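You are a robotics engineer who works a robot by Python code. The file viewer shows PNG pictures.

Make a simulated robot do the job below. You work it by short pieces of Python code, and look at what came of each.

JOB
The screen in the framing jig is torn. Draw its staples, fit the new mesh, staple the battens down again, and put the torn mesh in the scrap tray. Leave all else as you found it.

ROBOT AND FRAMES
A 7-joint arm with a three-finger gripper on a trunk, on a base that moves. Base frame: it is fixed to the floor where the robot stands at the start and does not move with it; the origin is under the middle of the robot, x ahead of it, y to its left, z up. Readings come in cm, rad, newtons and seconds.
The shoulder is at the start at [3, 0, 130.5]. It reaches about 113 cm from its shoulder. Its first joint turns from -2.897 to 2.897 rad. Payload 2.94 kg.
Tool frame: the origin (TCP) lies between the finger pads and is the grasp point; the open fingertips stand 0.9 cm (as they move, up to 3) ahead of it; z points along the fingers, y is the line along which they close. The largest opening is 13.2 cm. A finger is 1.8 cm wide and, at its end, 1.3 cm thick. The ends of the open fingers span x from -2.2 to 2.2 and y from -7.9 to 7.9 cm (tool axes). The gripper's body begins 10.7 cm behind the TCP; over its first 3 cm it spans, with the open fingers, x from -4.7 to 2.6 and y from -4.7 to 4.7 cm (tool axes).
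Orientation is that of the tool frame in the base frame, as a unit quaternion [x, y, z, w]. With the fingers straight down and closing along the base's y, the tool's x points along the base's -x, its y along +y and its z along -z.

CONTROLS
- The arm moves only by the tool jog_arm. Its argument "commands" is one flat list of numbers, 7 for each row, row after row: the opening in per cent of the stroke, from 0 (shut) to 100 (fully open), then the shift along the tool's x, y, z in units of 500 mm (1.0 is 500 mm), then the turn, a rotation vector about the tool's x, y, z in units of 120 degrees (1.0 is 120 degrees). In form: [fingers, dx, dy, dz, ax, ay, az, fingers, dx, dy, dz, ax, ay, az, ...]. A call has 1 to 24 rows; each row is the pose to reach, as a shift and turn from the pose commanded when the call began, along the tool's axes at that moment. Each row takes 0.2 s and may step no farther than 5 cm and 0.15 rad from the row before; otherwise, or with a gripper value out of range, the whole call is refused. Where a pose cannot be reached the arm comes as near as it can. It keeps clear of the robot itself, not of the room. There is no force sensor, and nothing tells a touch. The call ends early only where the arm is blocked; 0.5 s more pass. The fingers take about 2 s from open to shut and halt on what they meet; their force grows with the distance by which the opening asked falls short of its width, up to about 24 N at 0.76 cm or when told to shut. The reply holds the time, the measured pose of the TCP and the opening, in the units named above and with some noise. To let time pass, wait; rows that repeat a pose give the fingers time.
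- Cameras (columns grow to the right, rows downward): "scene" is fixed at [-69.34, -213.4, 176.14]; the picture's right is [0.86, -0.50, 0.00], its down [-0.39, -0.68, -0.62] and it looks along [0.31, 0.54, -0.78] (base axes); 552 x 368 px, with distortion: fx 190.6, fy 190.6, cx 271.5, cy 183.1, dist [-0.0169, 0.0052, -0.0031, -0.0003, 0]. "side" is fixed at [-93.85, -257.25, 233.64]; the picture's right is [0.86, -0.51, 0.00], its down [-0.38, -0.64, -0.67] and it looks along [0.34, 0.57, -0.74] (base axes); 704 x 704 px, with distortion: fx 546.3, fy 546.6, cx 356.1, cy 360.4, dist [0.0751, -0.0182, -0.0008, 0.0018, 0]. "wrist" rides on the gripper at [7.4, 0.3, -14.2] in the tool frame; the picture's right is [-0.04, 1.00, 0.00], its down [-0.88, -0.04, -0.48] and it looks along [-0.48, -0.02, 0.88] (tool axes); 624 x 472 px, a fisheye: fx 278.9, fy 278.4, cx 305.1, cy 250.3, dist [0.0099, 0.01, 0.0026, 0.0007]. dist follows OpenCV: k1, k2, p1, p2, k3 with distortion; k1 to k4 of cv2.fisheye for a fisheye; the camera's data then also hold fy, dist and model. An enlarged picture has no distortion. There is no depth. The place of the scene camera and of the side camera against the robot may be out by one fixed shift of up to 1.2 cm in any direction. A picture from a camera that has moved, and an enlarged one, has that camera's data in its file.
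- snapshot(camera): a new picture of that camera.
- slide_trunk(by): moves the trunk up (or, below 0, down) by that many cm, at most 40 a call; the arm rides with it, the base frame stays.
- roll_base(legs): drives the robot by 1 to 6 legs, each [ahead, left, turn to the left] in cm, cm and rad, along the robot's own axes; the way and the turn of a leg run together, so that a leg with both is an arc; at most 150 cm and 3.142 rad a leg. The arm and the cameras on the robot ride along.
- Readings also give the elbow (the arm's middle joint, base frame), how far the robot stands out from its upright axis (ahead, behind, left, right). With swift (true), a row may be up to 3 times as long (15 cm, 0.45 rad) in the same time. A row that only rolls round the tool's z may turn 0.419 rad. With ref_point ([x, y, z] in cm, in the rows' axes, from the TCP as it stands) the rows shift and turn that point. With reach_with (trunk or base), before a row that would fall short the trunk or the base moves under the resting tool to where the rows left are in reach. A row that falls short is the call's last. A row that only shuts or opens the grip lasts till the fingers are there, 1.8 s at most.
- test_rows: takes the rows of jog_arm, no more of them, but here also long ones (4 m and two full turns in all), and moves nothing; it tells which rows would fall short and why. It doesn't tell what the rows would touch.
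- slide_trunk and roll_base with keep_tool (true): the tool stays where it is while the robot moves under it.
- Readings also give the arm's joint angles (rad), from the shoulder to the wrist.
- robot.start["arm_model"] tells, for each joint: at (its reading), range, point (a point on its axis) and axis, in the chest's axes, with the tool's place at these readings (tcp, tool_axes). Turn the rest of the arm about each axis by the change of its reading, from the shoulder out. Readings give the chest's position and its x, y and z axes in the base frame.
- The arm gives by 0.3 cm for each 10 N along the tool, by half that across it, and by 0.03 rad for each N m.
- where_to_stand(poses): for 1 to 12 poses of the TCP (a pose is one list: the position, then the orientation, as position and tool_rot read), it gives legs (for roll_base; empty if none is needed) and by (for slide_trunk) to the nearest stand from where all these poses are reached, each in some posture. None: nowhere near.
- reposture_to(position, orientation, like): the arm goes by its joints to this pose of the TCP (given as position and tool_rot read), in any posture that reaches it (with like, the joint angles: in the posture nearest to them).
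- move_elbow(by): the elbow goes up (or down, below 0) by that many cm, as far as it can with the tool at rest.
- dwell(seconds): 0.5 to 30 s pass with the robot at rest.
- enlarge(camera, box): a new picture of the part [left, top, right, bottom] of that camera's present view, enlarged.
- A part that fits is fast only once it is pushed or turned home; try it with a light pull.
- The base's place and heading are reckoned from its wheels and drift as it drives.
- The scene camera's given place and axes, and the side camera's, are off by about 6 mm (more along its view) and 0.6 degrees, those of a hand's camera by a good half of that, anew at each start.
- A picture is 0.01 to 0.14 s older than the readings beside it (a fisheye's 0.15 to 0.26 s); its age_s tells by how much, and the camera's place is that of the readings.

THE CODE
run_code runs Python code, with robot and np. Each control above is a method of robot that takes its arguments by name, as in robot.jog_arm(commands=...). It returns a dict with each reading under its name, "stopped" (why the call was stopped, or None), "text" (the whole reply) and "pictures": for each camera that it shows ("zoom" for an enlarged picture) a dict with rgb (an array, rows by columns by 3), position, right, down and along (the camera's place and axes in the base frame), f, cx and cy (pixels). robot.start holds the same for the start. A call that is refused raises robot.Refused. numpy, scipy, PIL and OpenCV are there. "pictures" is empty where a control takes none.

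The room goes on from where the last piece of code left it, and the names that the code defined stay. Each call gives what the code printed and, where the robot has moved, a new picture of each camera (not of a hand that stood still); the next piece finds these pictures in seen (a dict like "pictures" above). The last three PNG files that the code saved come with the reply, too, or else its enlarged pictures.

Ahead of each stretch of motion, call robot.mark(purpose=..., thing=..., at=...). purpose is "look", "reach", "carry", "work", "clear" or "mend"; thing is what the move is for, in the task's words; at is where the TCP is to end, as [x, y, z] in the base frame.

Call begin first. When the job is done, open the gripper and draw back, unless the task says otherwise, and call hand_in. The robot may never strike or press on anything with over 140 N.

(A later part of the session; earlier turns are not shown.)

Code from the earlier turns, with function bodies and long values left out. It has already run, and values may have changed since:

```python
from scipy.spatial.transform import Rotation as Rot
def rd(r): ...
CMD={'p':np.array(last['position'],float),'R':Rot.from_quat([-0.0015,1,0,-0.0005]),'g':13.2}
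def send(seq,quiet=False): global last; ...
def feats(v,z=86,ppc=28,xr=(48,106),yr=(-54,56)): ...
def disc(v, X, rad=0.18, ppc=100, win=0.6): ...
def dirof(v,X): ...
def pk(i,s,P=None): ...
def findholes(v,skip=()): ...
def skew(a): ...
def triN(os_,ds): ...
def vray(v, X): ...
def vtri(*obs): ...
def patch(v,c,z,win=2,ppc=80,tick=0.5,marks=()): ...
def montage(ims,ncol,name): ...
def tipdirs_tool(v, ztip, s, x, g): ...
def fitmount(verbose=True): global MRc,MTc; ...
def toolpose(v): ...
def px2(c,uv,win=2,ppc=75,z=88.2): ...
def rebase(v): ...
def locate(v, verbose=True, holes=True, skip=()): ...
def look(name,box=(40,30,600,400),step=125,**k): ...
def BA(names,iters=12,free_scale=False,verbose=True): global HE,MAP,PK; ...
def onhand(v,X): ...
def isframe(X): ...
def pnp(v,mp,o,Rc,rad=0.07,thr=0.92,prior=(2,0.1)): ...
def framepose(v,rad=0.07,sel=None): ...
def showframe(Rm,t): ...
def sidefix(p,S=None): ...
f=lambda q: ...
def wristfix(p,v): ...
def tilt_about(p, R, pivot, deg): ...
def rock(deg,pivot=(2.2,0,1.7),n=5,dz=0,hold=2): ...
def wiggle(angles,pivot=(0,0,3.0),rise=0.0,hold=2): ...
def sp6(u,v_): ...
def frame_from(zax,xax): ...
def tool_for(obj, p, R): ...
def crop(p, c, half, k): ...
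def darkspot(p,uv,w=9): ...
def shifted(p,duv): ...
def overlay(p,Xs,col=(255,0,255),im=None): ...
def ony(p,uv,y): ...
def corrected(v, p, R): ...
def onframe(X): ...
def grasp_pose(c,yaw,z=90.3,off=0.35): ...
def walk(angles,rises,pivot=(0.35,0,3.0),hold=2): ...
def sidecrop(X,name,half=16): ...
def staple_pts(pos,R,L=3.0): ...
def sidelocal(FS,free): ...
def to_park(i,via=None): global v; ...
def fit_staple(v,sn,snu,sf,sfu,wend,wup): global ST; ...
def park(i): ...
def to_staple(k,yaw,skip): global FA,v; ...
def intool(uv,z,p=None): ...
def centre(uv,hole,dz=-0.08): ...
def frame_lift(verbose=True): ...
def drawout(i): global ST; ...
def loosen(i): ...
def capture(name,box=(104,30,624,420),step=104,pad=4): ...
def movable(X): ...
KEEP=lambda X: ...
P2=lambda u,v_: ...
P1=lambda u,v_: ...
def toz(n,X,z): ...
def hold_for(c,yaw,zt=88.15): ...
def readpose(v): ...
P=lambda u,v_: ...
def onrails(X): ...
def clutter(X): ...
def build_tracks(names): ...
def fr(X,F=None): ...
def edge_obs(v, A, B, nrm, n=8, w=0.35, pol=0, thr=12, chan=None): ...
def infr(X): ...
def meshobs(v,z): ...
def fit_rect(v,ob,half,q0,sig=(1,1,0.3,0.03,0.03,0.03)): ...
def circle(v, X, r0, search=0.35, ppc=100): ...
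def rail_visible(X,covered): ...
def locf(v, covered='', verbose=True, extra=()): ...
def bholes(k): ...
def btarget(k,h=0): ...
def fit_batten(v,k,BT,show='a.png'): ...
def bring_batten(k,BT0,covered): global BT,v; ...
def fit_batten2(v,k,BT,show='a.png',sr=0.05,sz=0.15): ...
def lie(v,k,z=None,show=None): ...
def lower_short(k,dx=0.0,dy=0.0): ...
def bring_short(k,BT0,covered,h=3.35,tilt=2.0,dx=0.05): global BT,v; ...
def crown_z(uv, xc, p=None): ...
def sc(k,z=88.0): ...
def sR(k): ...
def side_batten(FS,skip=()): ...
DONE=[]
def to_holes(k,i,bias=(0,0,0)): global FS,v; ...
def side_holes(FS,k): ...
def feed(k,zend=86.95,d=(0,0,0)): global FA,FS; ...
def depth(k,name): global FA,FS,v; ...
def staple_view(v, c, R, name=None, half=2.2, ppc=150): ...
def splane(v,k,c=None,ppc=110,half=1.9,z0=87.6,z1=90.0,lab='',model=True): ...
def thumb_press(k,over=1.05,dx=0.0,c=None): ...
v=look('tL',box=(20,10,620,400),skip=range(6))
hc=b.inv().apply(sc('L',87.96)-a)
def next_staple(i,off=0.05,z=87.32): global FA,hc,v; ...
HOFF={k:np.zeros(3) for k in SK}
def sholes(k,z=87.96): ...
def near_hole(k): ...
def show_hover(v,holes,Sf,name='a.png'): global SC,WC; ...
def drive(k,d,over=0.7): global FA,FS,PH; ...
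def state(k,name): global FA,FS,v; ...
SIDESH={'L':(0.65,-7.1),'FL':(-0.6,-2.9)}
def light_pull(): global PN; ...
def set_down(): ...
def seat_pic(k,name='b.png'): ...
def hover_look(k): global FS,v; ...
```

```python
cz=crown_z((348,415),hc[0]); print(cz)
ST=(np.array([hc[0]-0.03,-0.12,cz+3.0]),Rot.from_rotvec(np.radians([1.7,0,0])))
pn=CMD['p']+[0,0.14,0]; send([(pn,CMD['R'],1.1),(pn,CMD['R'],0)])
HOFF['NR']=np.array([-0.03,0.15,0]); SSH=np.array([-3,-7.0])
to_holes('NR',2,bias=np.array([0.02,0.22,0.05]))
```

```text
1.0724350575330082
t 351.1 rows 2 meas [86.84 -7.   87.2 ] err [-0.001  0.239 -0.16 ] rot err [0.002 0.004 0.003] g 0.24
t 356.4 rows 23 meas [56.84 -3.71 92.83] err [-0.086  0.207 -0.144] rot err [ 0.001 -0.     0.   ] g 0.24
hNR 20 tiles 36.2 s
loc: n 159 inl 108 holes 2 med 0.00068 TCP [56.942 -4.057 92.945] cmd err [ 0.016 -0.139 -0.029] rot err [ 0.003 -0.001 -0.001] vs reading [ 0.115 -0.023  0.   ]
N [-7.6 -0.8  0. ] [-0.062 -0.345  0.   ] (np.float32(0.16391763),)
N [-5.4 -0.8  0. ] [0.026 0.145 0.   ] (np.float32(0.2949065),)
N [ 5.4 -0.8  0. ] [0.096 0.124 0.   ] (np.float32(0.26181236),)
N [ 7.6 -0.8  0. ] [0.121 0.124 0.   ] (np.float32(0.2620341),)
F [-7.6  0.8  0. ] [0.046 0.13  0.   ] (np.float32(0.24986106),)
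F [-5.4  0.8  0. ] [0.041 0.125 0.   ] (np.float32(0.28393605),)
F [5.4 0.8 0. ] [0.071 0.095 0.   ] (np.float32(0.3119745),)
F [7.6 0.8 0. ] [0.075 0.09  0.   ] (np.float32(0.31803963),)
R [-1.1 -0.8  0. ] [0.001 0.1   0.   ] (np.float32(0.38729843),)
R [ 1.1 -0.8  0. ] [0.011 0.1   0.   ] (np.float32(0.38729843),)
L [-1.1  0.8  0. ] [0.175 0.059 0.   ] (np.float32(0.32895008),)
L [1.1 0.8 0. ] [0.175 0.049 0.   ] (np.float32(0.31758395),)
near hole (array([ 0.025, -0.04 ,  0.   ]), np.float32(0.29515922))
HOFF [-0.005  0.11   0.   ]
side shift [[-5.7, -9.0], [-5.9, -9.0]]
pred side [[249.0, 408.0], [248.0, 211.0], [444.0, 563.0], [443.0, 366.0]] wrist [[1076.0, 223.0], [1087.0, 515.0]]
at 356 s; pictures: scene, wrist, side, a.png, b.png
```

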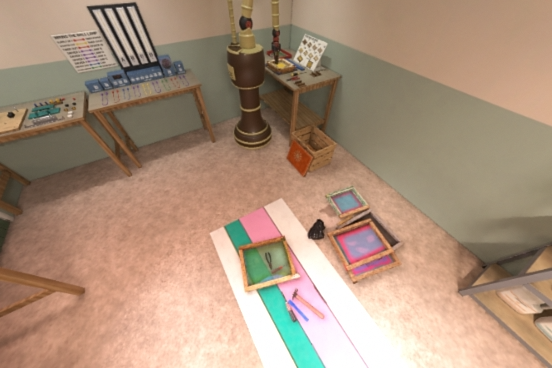

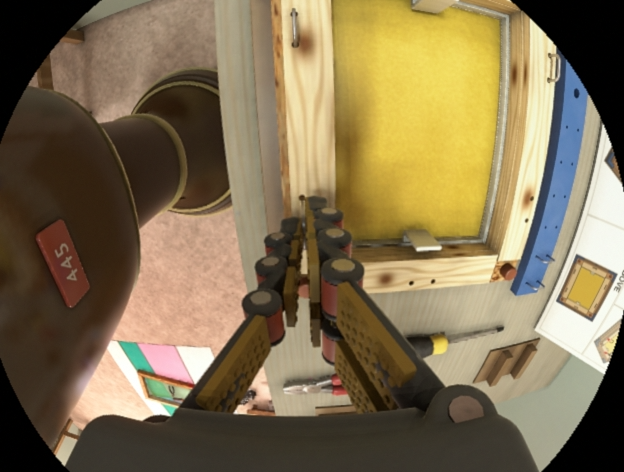

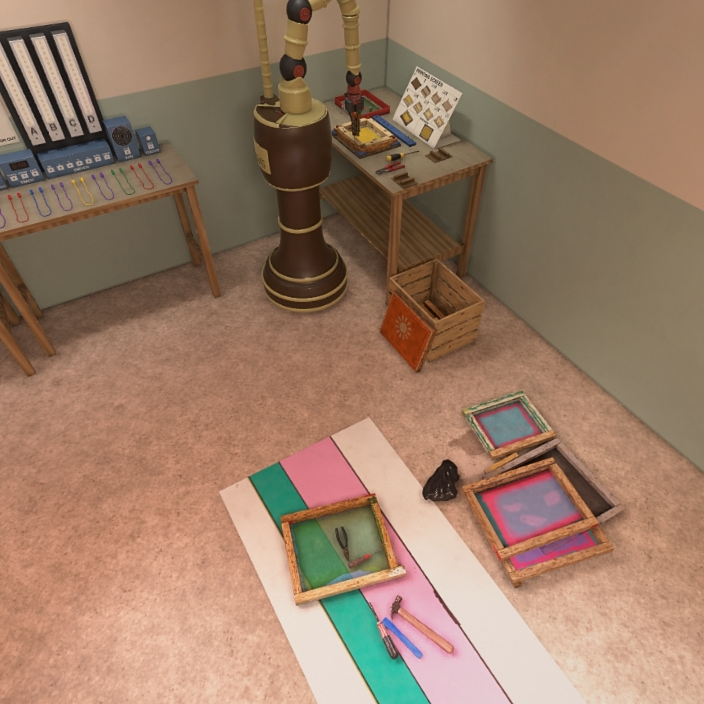

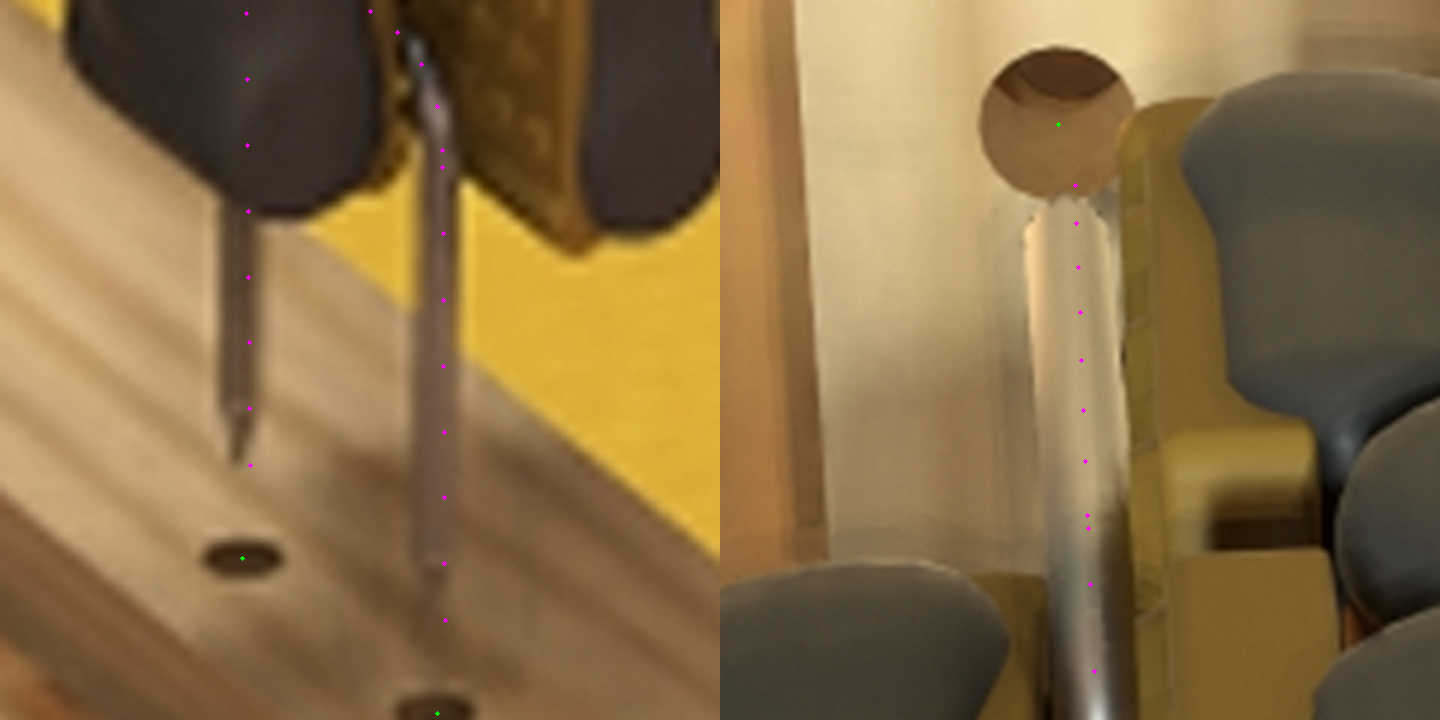

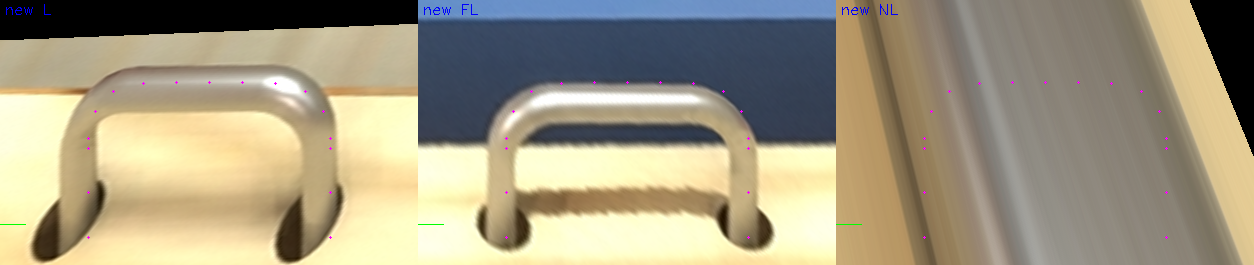

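```python
fit_staple(v,(238,410),(239,211),(434,565),(438,366),(1068,232),(1087,515))
drive('NR',np.array([0.0,0.11,0])); state('NR','pNR')
```

```text
in hand [ 0.113 -0.153  4.062] [ 2.398 -0.109  0.055] res [ 1.1 -0.5 -1.   0.7 -0.6  0.2 -1.  -1.9 -0.2  0.2  0.8 -0.  -0.   0.1]
world [56.913 -3.932 88.88 ]
corr [-0.052 -0.012 -0.28 ] [-0.065 -0.653  0.093]
t 358.2 rows 8 meas [56.92 -3.75 90.96] err [ 0.046  0.18  -0.084] rot err [-0.     0.003 -0.002] g 0.24
t 360.6 rows 9 meas [56.89 -3.64 89.84] err [0.016 0.29  0.296] rot err [ 0.001  0.004 -0.001] g 0.24
pNR 20 tiles 36.6 s
loc: n 98 inl 70 holes 1 med 0.00054 TCP [56.937 -4.069 89.995] cmd err [ 0.063 -0.139  0.45 ] rot err [ 0.001  0.004 -0.002] vs reading [-0.012  0.019 -0.024]
holes centre in tool [ 0.12  -0.111  2.032] crown if no slip 88.92934816844607
at 361 s; pictures: scene, wrist, side, a.png
```

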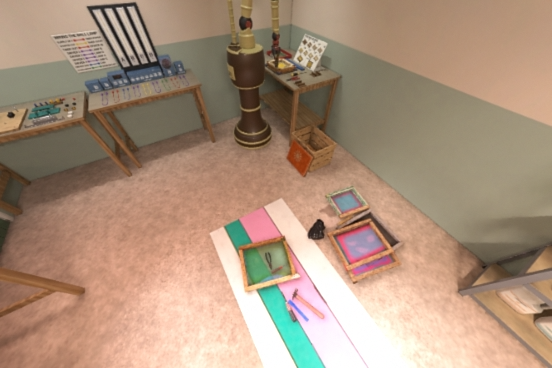

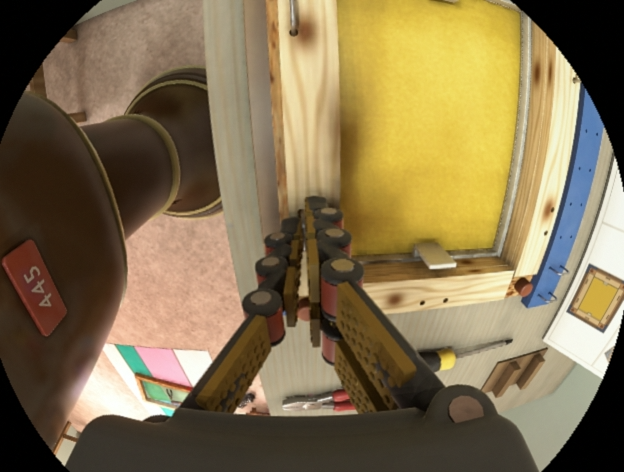

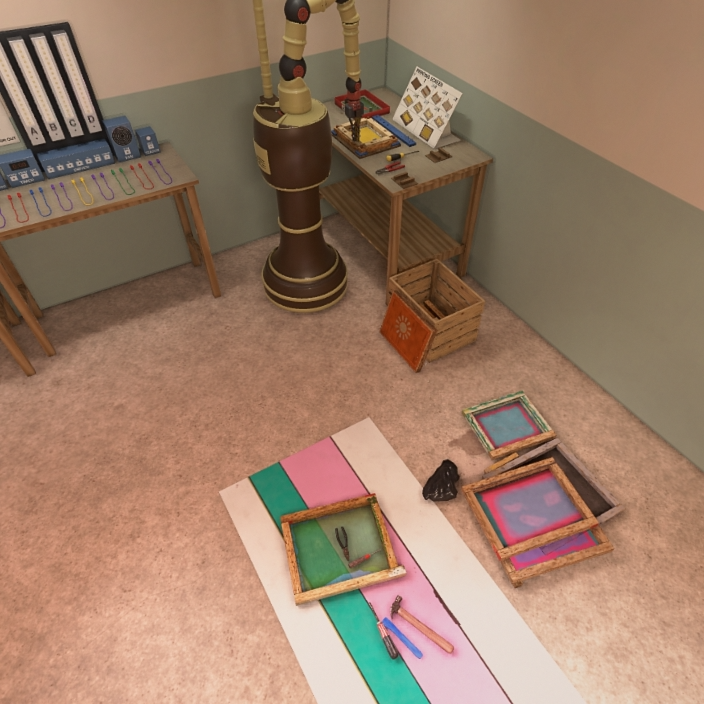

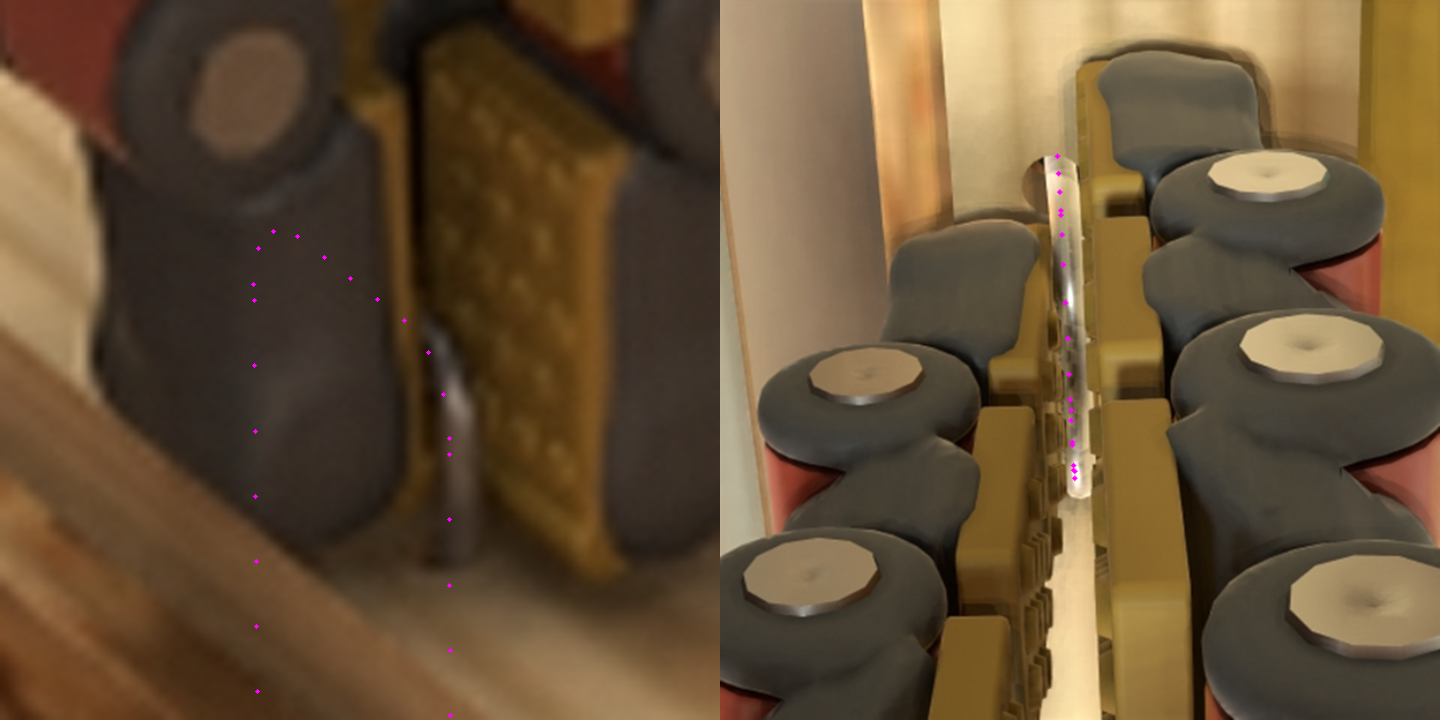

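```python
L_=light_pull(); sidecrop(sc('NR',89.0),'b.png',10)
```

```text
t 361.7 rows 5 meas [56.82 -3.74 90.21] err [-0.054  0.19  -0.255] rot err [-0.005  0.004 -0.002] g 0.24
peg lift {'NR': 0.41, 'FR': 0.06, 'NL': 0.18, 'FL': 0.07}
at 362 s; pictures: scene, wrist, side, b.png
```

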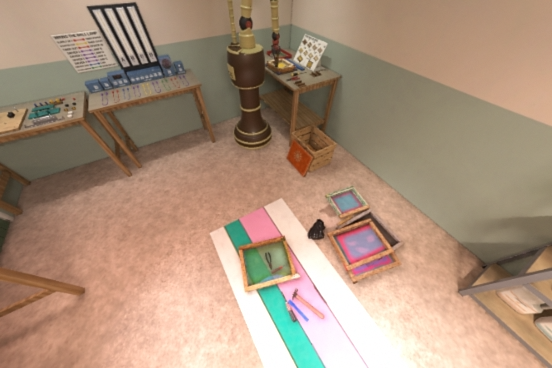

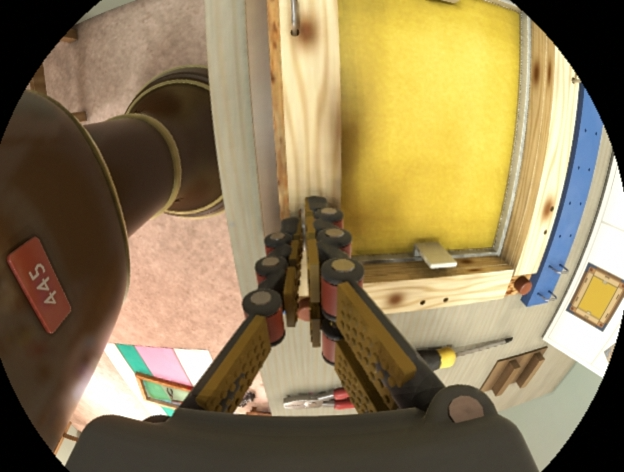

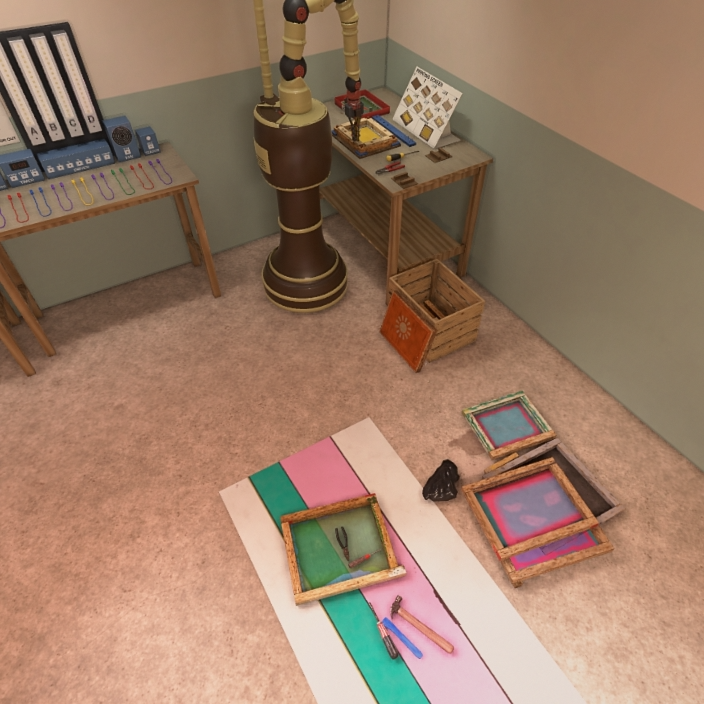

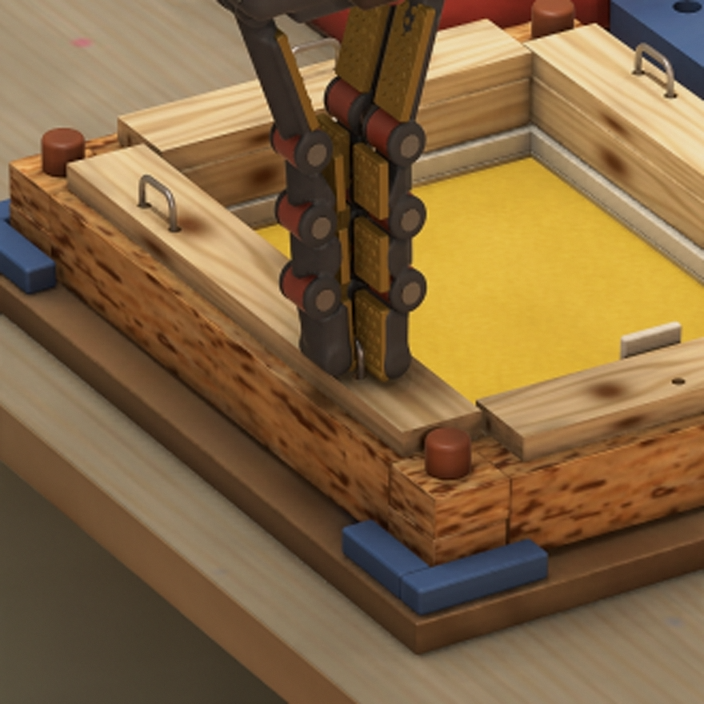

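```python
DONE.append('NR')
send([(PN+[0,0,0.12],CMD['R'],0),(PN-[0,0,0.3],CMD['R'],0),(PN+[0,0,0.06],CMD['R'],0)])
next_staple(1,z=87.36); seat_pic('NR')
```

```text
t 362.5 rows 3 meas [56.91 -3.81 89.99] err [ 0.036  0.12  -0.115] rot err [-0.002  0.004 -0.002] g 0.24
t 363.6 rows 1 meas [56.78 -3.73 89.99] err [-0.094  0.2   -0.115] rot err [ 0.001  0.001 -0.001] g 1.46
t 368.4 rows 21 meas [ 86.96 -11.24  87.15] err [ 0.097  0.139 -0.21 ] rot err [-0.     0.002  0.001] g 1.46
q1 20 tiles 35.1 s
loc: n 171 inl 143 holes 4 med 0.00037 TCP [ 86.92  -11.453  87.243] cmd err [ 0.058 -0.074 -0.117] rot err [0.001 0.001 0.001] vs reading [ 0.014 -0.14   0.03 ]
holes centre in tool [0.104 0.073 2.909]
peg lift {'NR': 0.05, 'FR': 0.02, 'NL': 0.07, 'FL': 0.06}
at 368 s; pictures: scene, wrist, side, a.png, b.png
```

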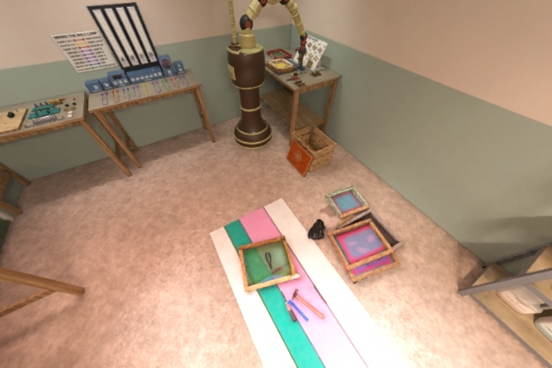

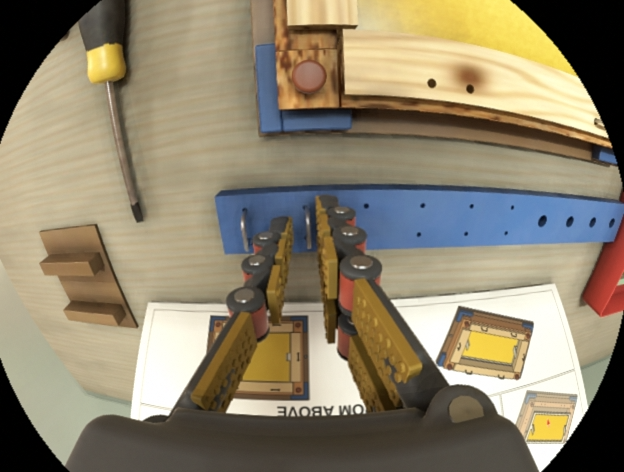

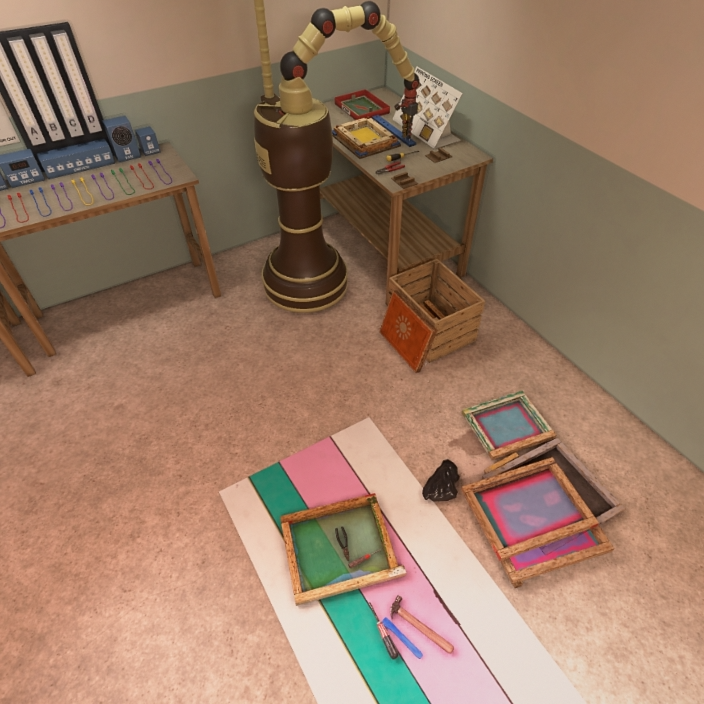

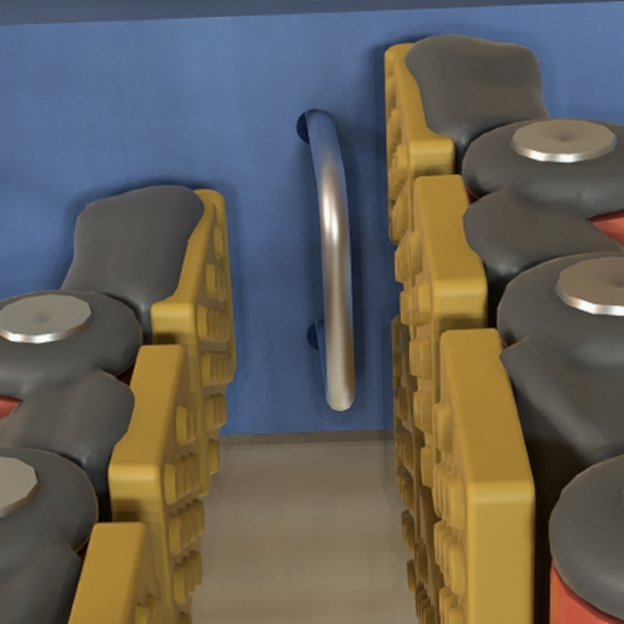

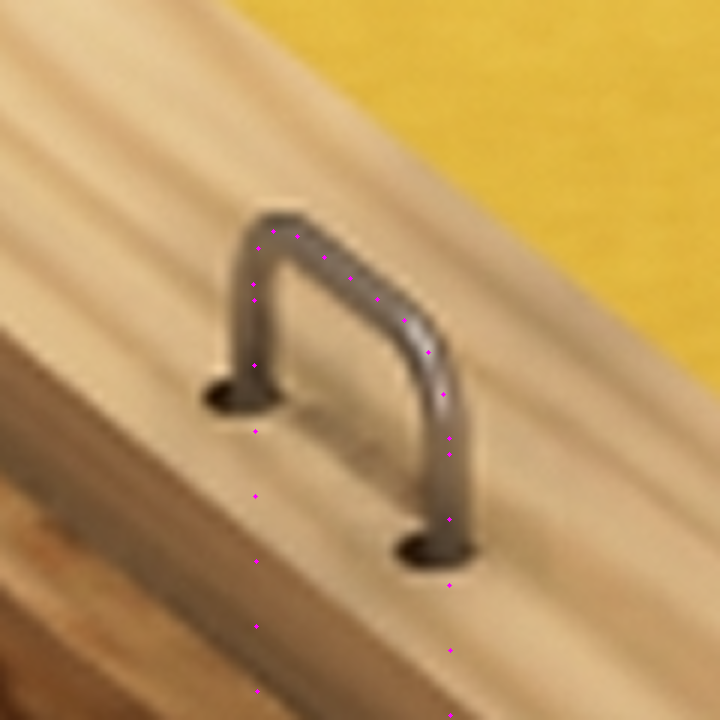

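```python
cz=crown_z((342,410),hc[0]+0.03); print(cz)
ST=(np.array([hc[0]+0.02,-0.14,cz+3.0]),Rot.from_rotvec(np.radians([2.0,0,0])))
pn=CMD['p']+[0,0.1,0]; send([(pn,CMD['R'],1.1),(pn,CMD['R'],0)])
HOFF['FR']=np.array([0.04,0.12,0]); SSH=np.array([-2,-4.0])
to_holes('FR',1,bias=np.array([0.02,0.14,0.05]))
```

```text
1.1270819132955232
t 369.5 rows 2 meas [ 86.75 -11.06  87.15] err [-0.113  0.219 -0.21 ] rot err [-0.     0.002  0.003] g 0.23
t 374.2 rows 23 meas [77.72 -3.72 92.91] err [-0.164  0.259 -0.119] rot err [ 0.004 -0.     0.006] g 0.23
hFR 20 tiles 36.0 s
loc: n 197 inl 162 holes 3 med 0.00041 TCP [77.89  -4.001 92.972] cmd err [ 0.006 -0.022 -0.058] rot err [0.006 0.    0.005] vs reading [ 0.117 -0.017  0.062]
N [-7.6 -0.8  0. ] [-0.039  0.16   0.   ] (np.float32(0.31338614),)
N [-5.4 -0.8  0. ] [-0.029  0.15   0.   ] (np.float32(0.3290536),)
N [ 5.4 -0.8  0. ] [0.036 0.15  0.   ] (np.float32(0.32273915),)
N [ 7.6 -0.8  0. ] [0.051 0.145 0.   ] (np.float32(0.33778277),)
F [-7.6  0.8  0. ] [-0.061 -0.11   0.   ] (np.float32(0.17848617),)
F [-5.4  0.8  0. ] [0.076 0.11  0.   ] (np.float32(0.24088329),)
F [5.4 0.8 0. ] [0.075 0.09  0.   ] (np.float32(0.2927093),)
F [7.6 0.8 0. ] [0.07 0.09 0.  ] (np.float32(0.25049564),)
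R [-1.1 -0.8  0. ] [0.015 0.07  0.   ] (np.float32(0.38729843),)
R [ 1.1 -0.8  0. ] [0.02  0.085 0.   ] (np.float32(0.38729843),)
L [-1.1  0.8  0. ] [0.16  0.044 0.   ] (np.float32(0.32430327),)
L [1.1 0.8 0. ] [0.16  0.039 0.   ] (np.float32(0.3333389),)
near hole (array([0.04, 0.01, 0.  ]), np.float32(0.24099559))
HOFF [0.08 0.13 0.  ]
side shift [[-3.1, -2.3], [-1.3, -3.3]]
pred side [[242.0, 419.0], [250.0, 224.0], [446.0, 567.0], [455.0, 372.0]] wrist [[1075.0, 226.0], [1090.0, 515.0]]
at 374 s; pictures: scene, wrist, side, a.png, b.png
```

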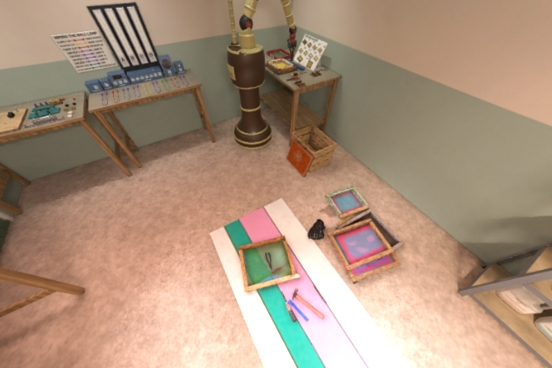

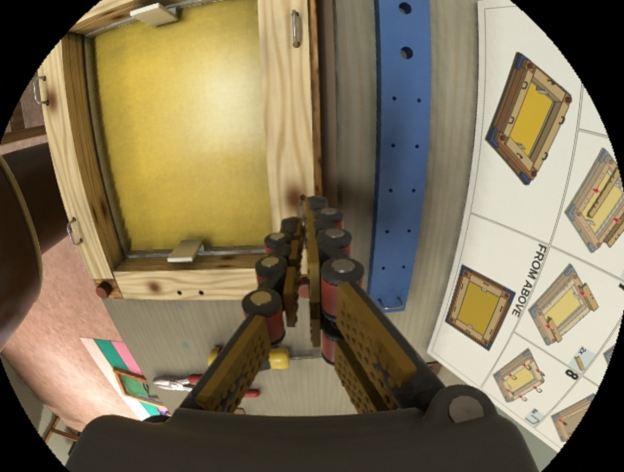

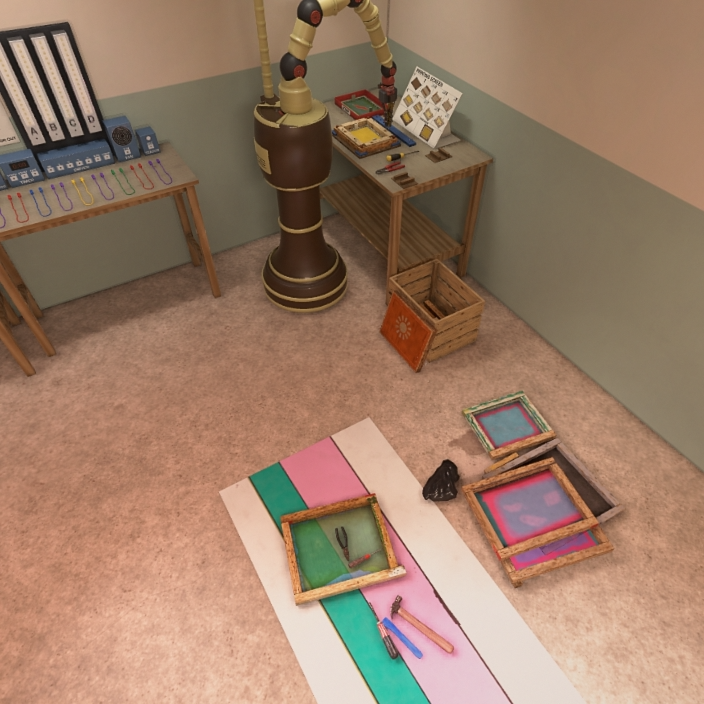

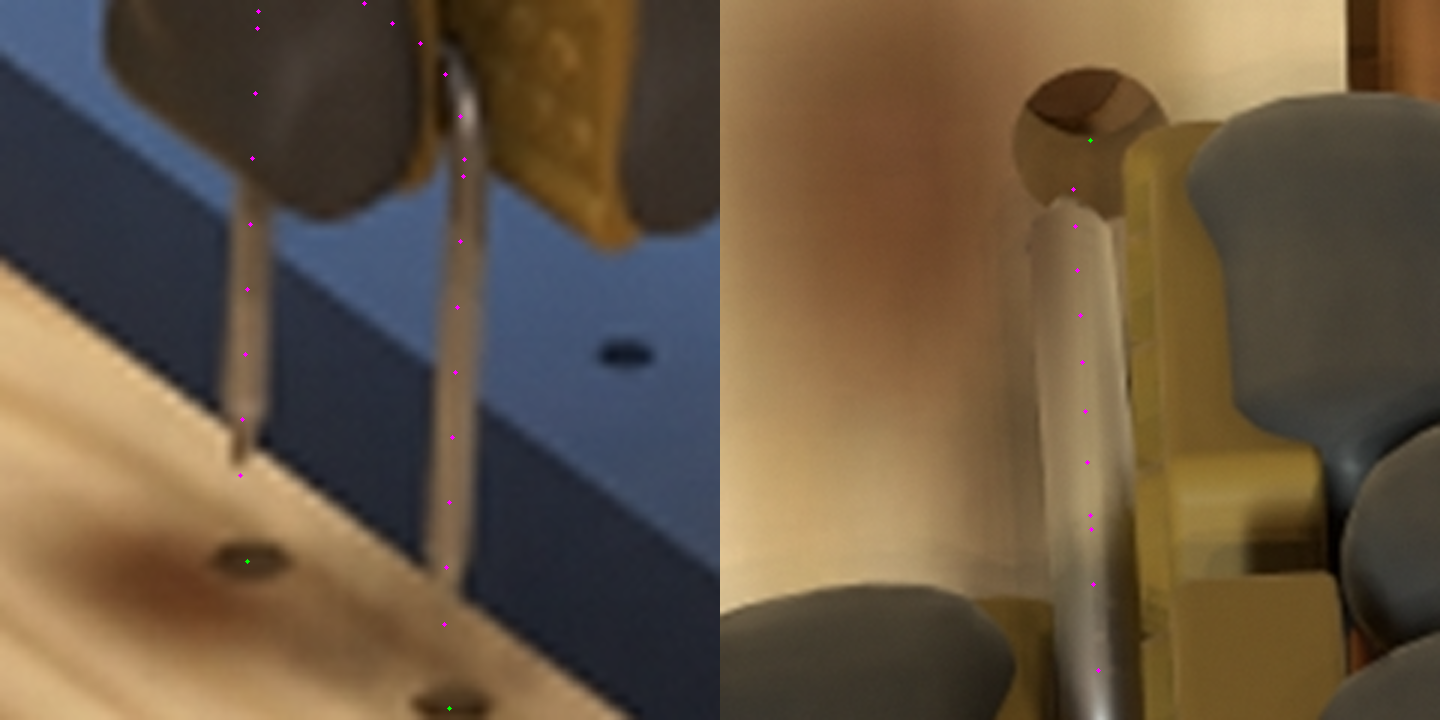

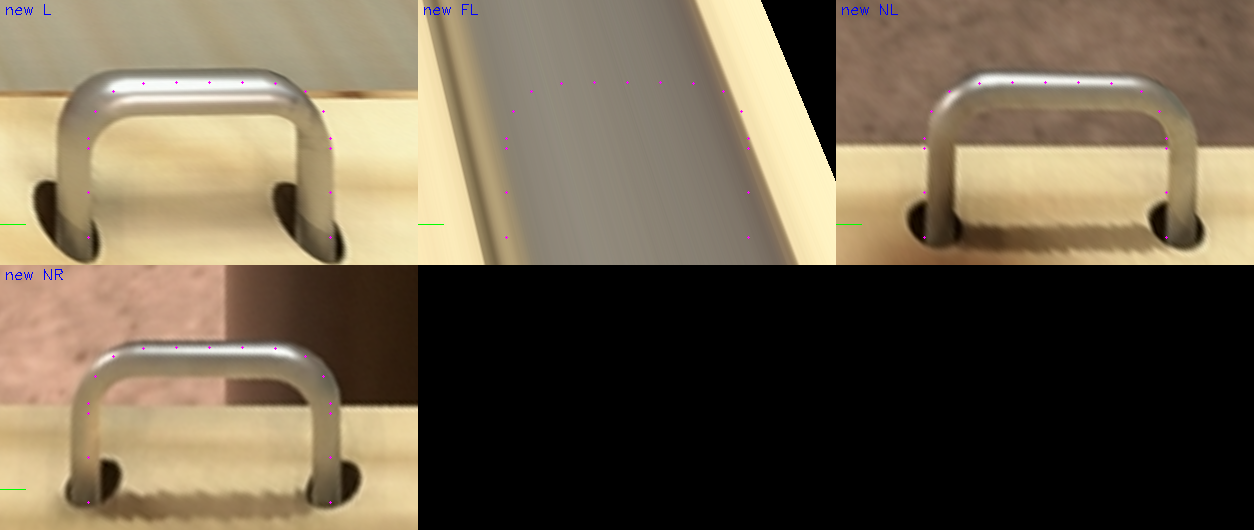

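```python
fit_staple(v,(243,414),(249,224),(445,562),(457,372),(1071,236),(1090,515))
drive('FR',np.array([0.03,0.11,0]),over=0.65); state('FR','pFR')
```

```text
in hand [ 0.11  -0.152  4.087] [ 2.326  0.107 -0.008] res [-0.4 -0.1 -0.5  0.4  0.1  0.5  0.  -0.  -0.1 -0.   0.8  0.  -0.1 -0. ]
world [77.879 -3.865 88.882]
corr [-0.006  0.014 -0.282] [-0.476 -0.333 -0.317]
t 376.1 rows 8 meas [77.91 -3.61 91.07] err [ 0.032  0.354 -0.028] rot err [-0.     0.004  0.005] g 0.23
t 378.0 rows 9 meas [77.87 -3.57 90.22] err [-0.008  0.394  0.572] rot err [-0.     0.004  0.005] g 0.23
pFR 20 tiles 33.7 s
loc: n 217 inl 185 holes 3 med 0.00036 TCP [77.911 -3.967 90.241] cmd err [ 0.033 -0.003  0.593] rot err [0.    0.002 0.004] vs reading [ 0.076 -0.054  0.031]
holes centre in tool [ 0.121 -0.051  2.28 ] crown if no slip 89.1501038968084
at 378 s; pictures: scene, wrist, side, a.png
```

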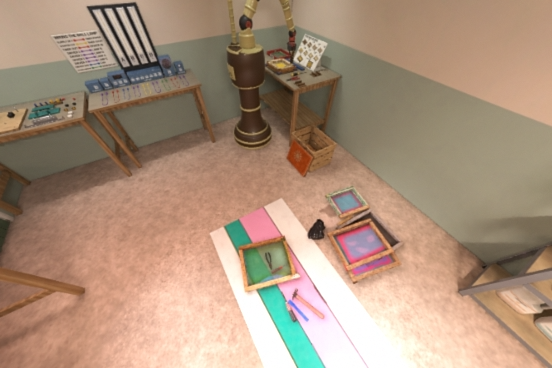

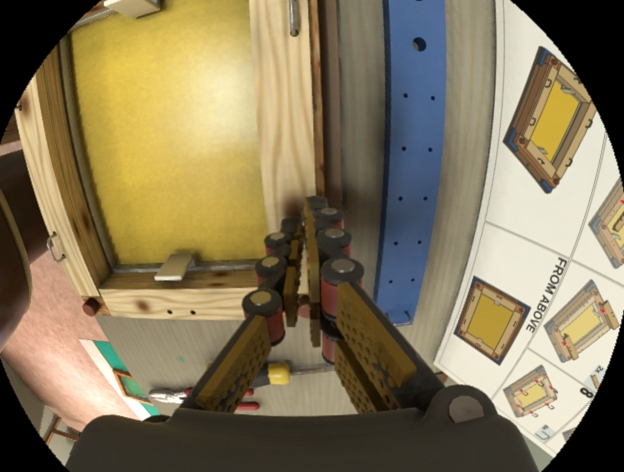

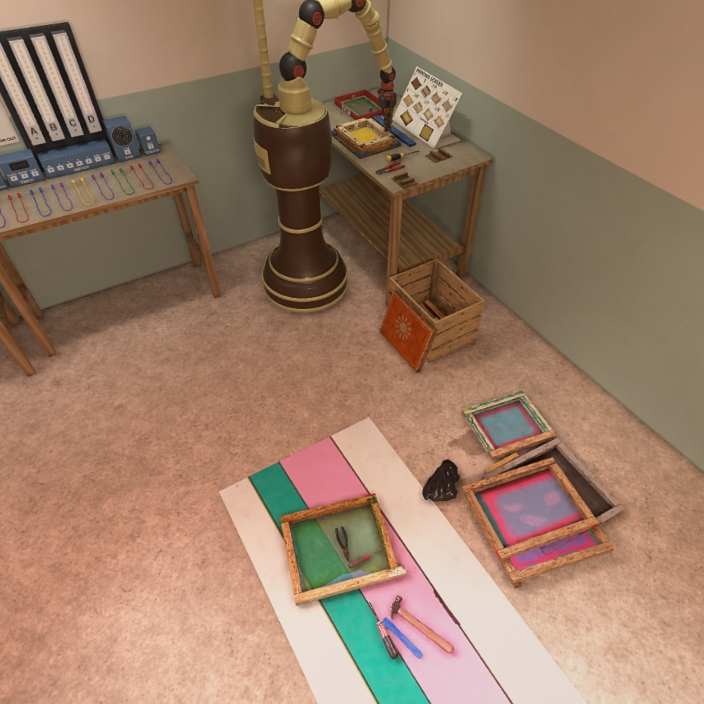

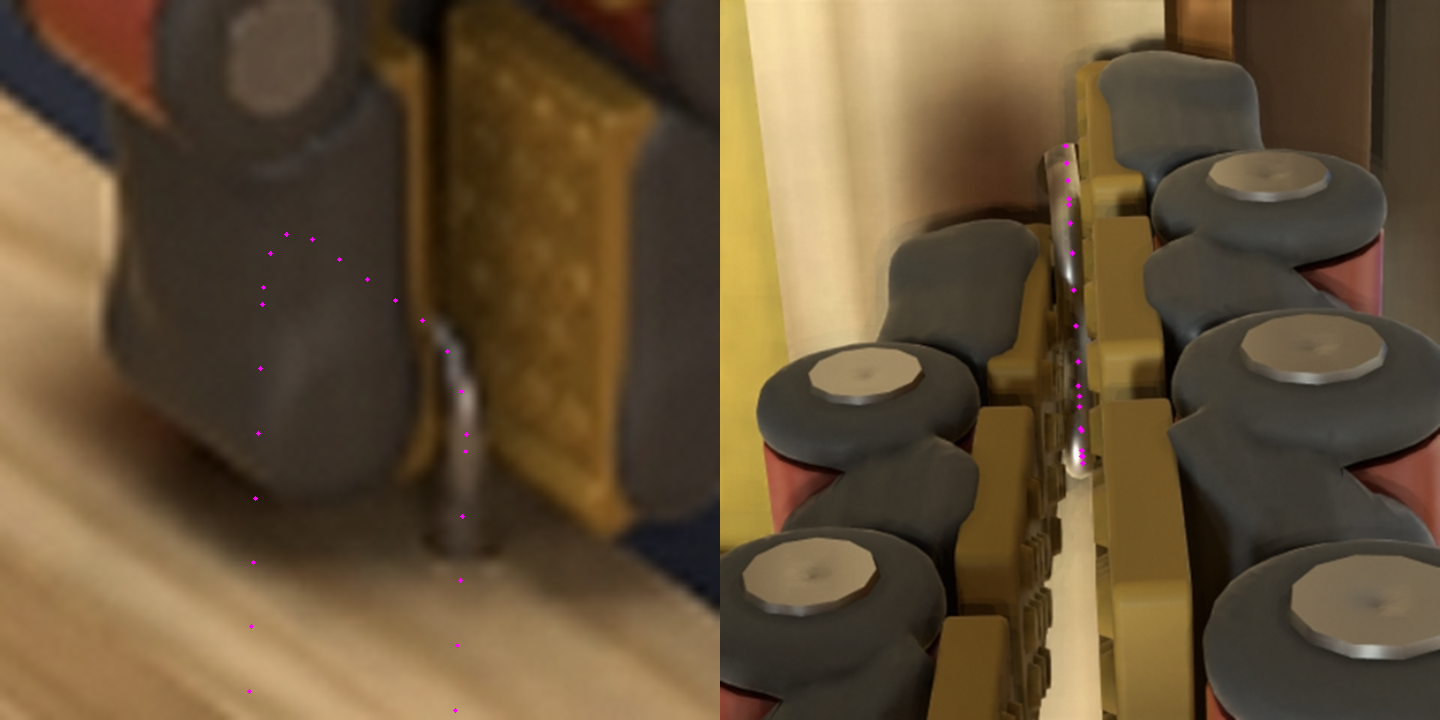

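```python
L_=light_pull(); sidecrop(sc('FR',89.0),'b.png',10)
```

```text
t 379.1 rows 5 meas [77.86 -3.72 90.45] err [-0.018  0.244 -0.261] rot err [-0.003  0.004  0.005] g 0.23
peg lift {'NR': 0.06, 'FR': 0.35, 'NL': 0.07, 'FL': 0.13}
at 379 s; pictures: scene, wrist, side, b.png
```

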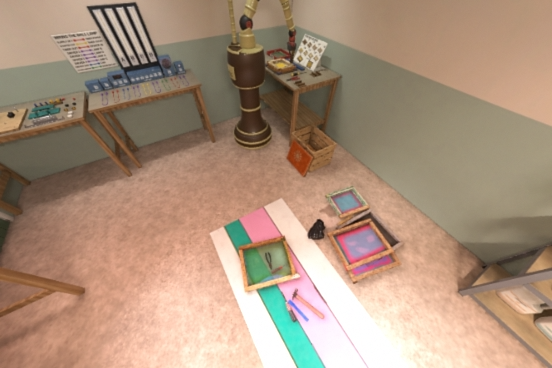

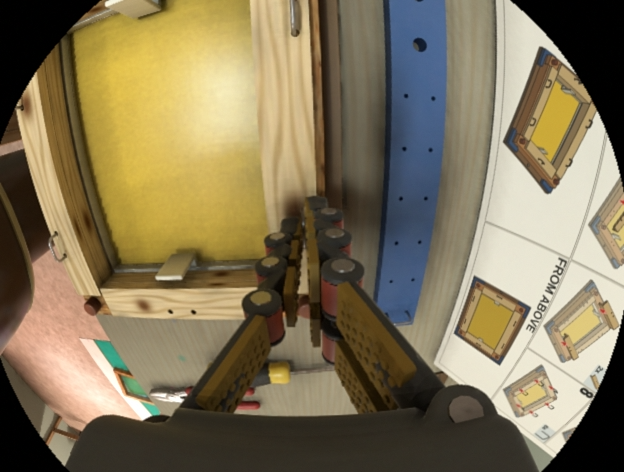

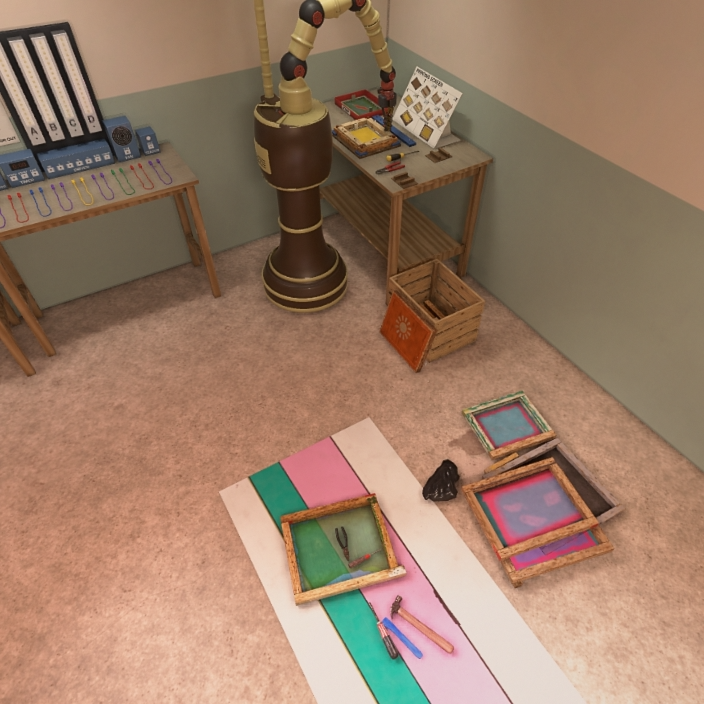

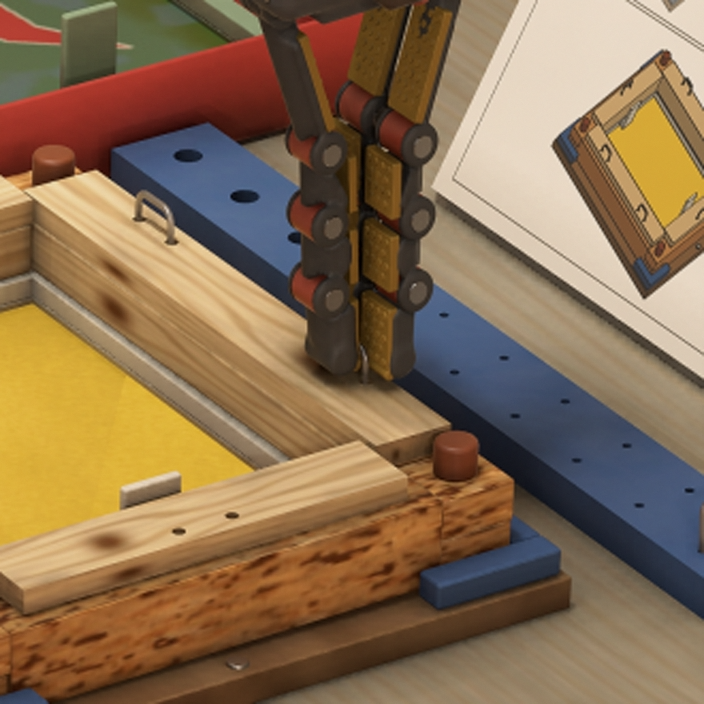

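```python
DONE.append('FR'); set_down(); next_staple(0,z=87.36,off=0.02); seat_pic('FR')
```

```text
t 379.9 rows 3 meas [77.85 -3.55 90.26] err [-0.028  0.414 -0.031] rot err [-0.     0.004  0.003] g 0.23
t 380.9 rows 1 meas [77.84 -3.55 90.21] err [-0.038  0.414 -0.081] rot err [-0.003  0.004  0.003] g 1.48
t 385.2 rows 21 meas [ 86.86 -15.23  87.24] err [ 0.006  0.148 -0.12 ] rot err [-0.002  0.006  0.005] g 1.48
q0 20 tiles 33.6 s
loc: n 158 inl 133 holes 4 med 0.00032 TCP [ 86.895 -15.381  87.282] cmd err [ 0.04  -0.003 -0.078] rot err [-0.     0.007  0.001] vs reading [0.128 0.055 0.026]
holes centre in tool [0.039 0.004 2.948]
peg lift {'NR': 0.05, 'FR': 0.01, 'NL': 0.07, 'FL': 0.05}
at 385 s; pictures: scene, wrist, side, a.png, b.png
```

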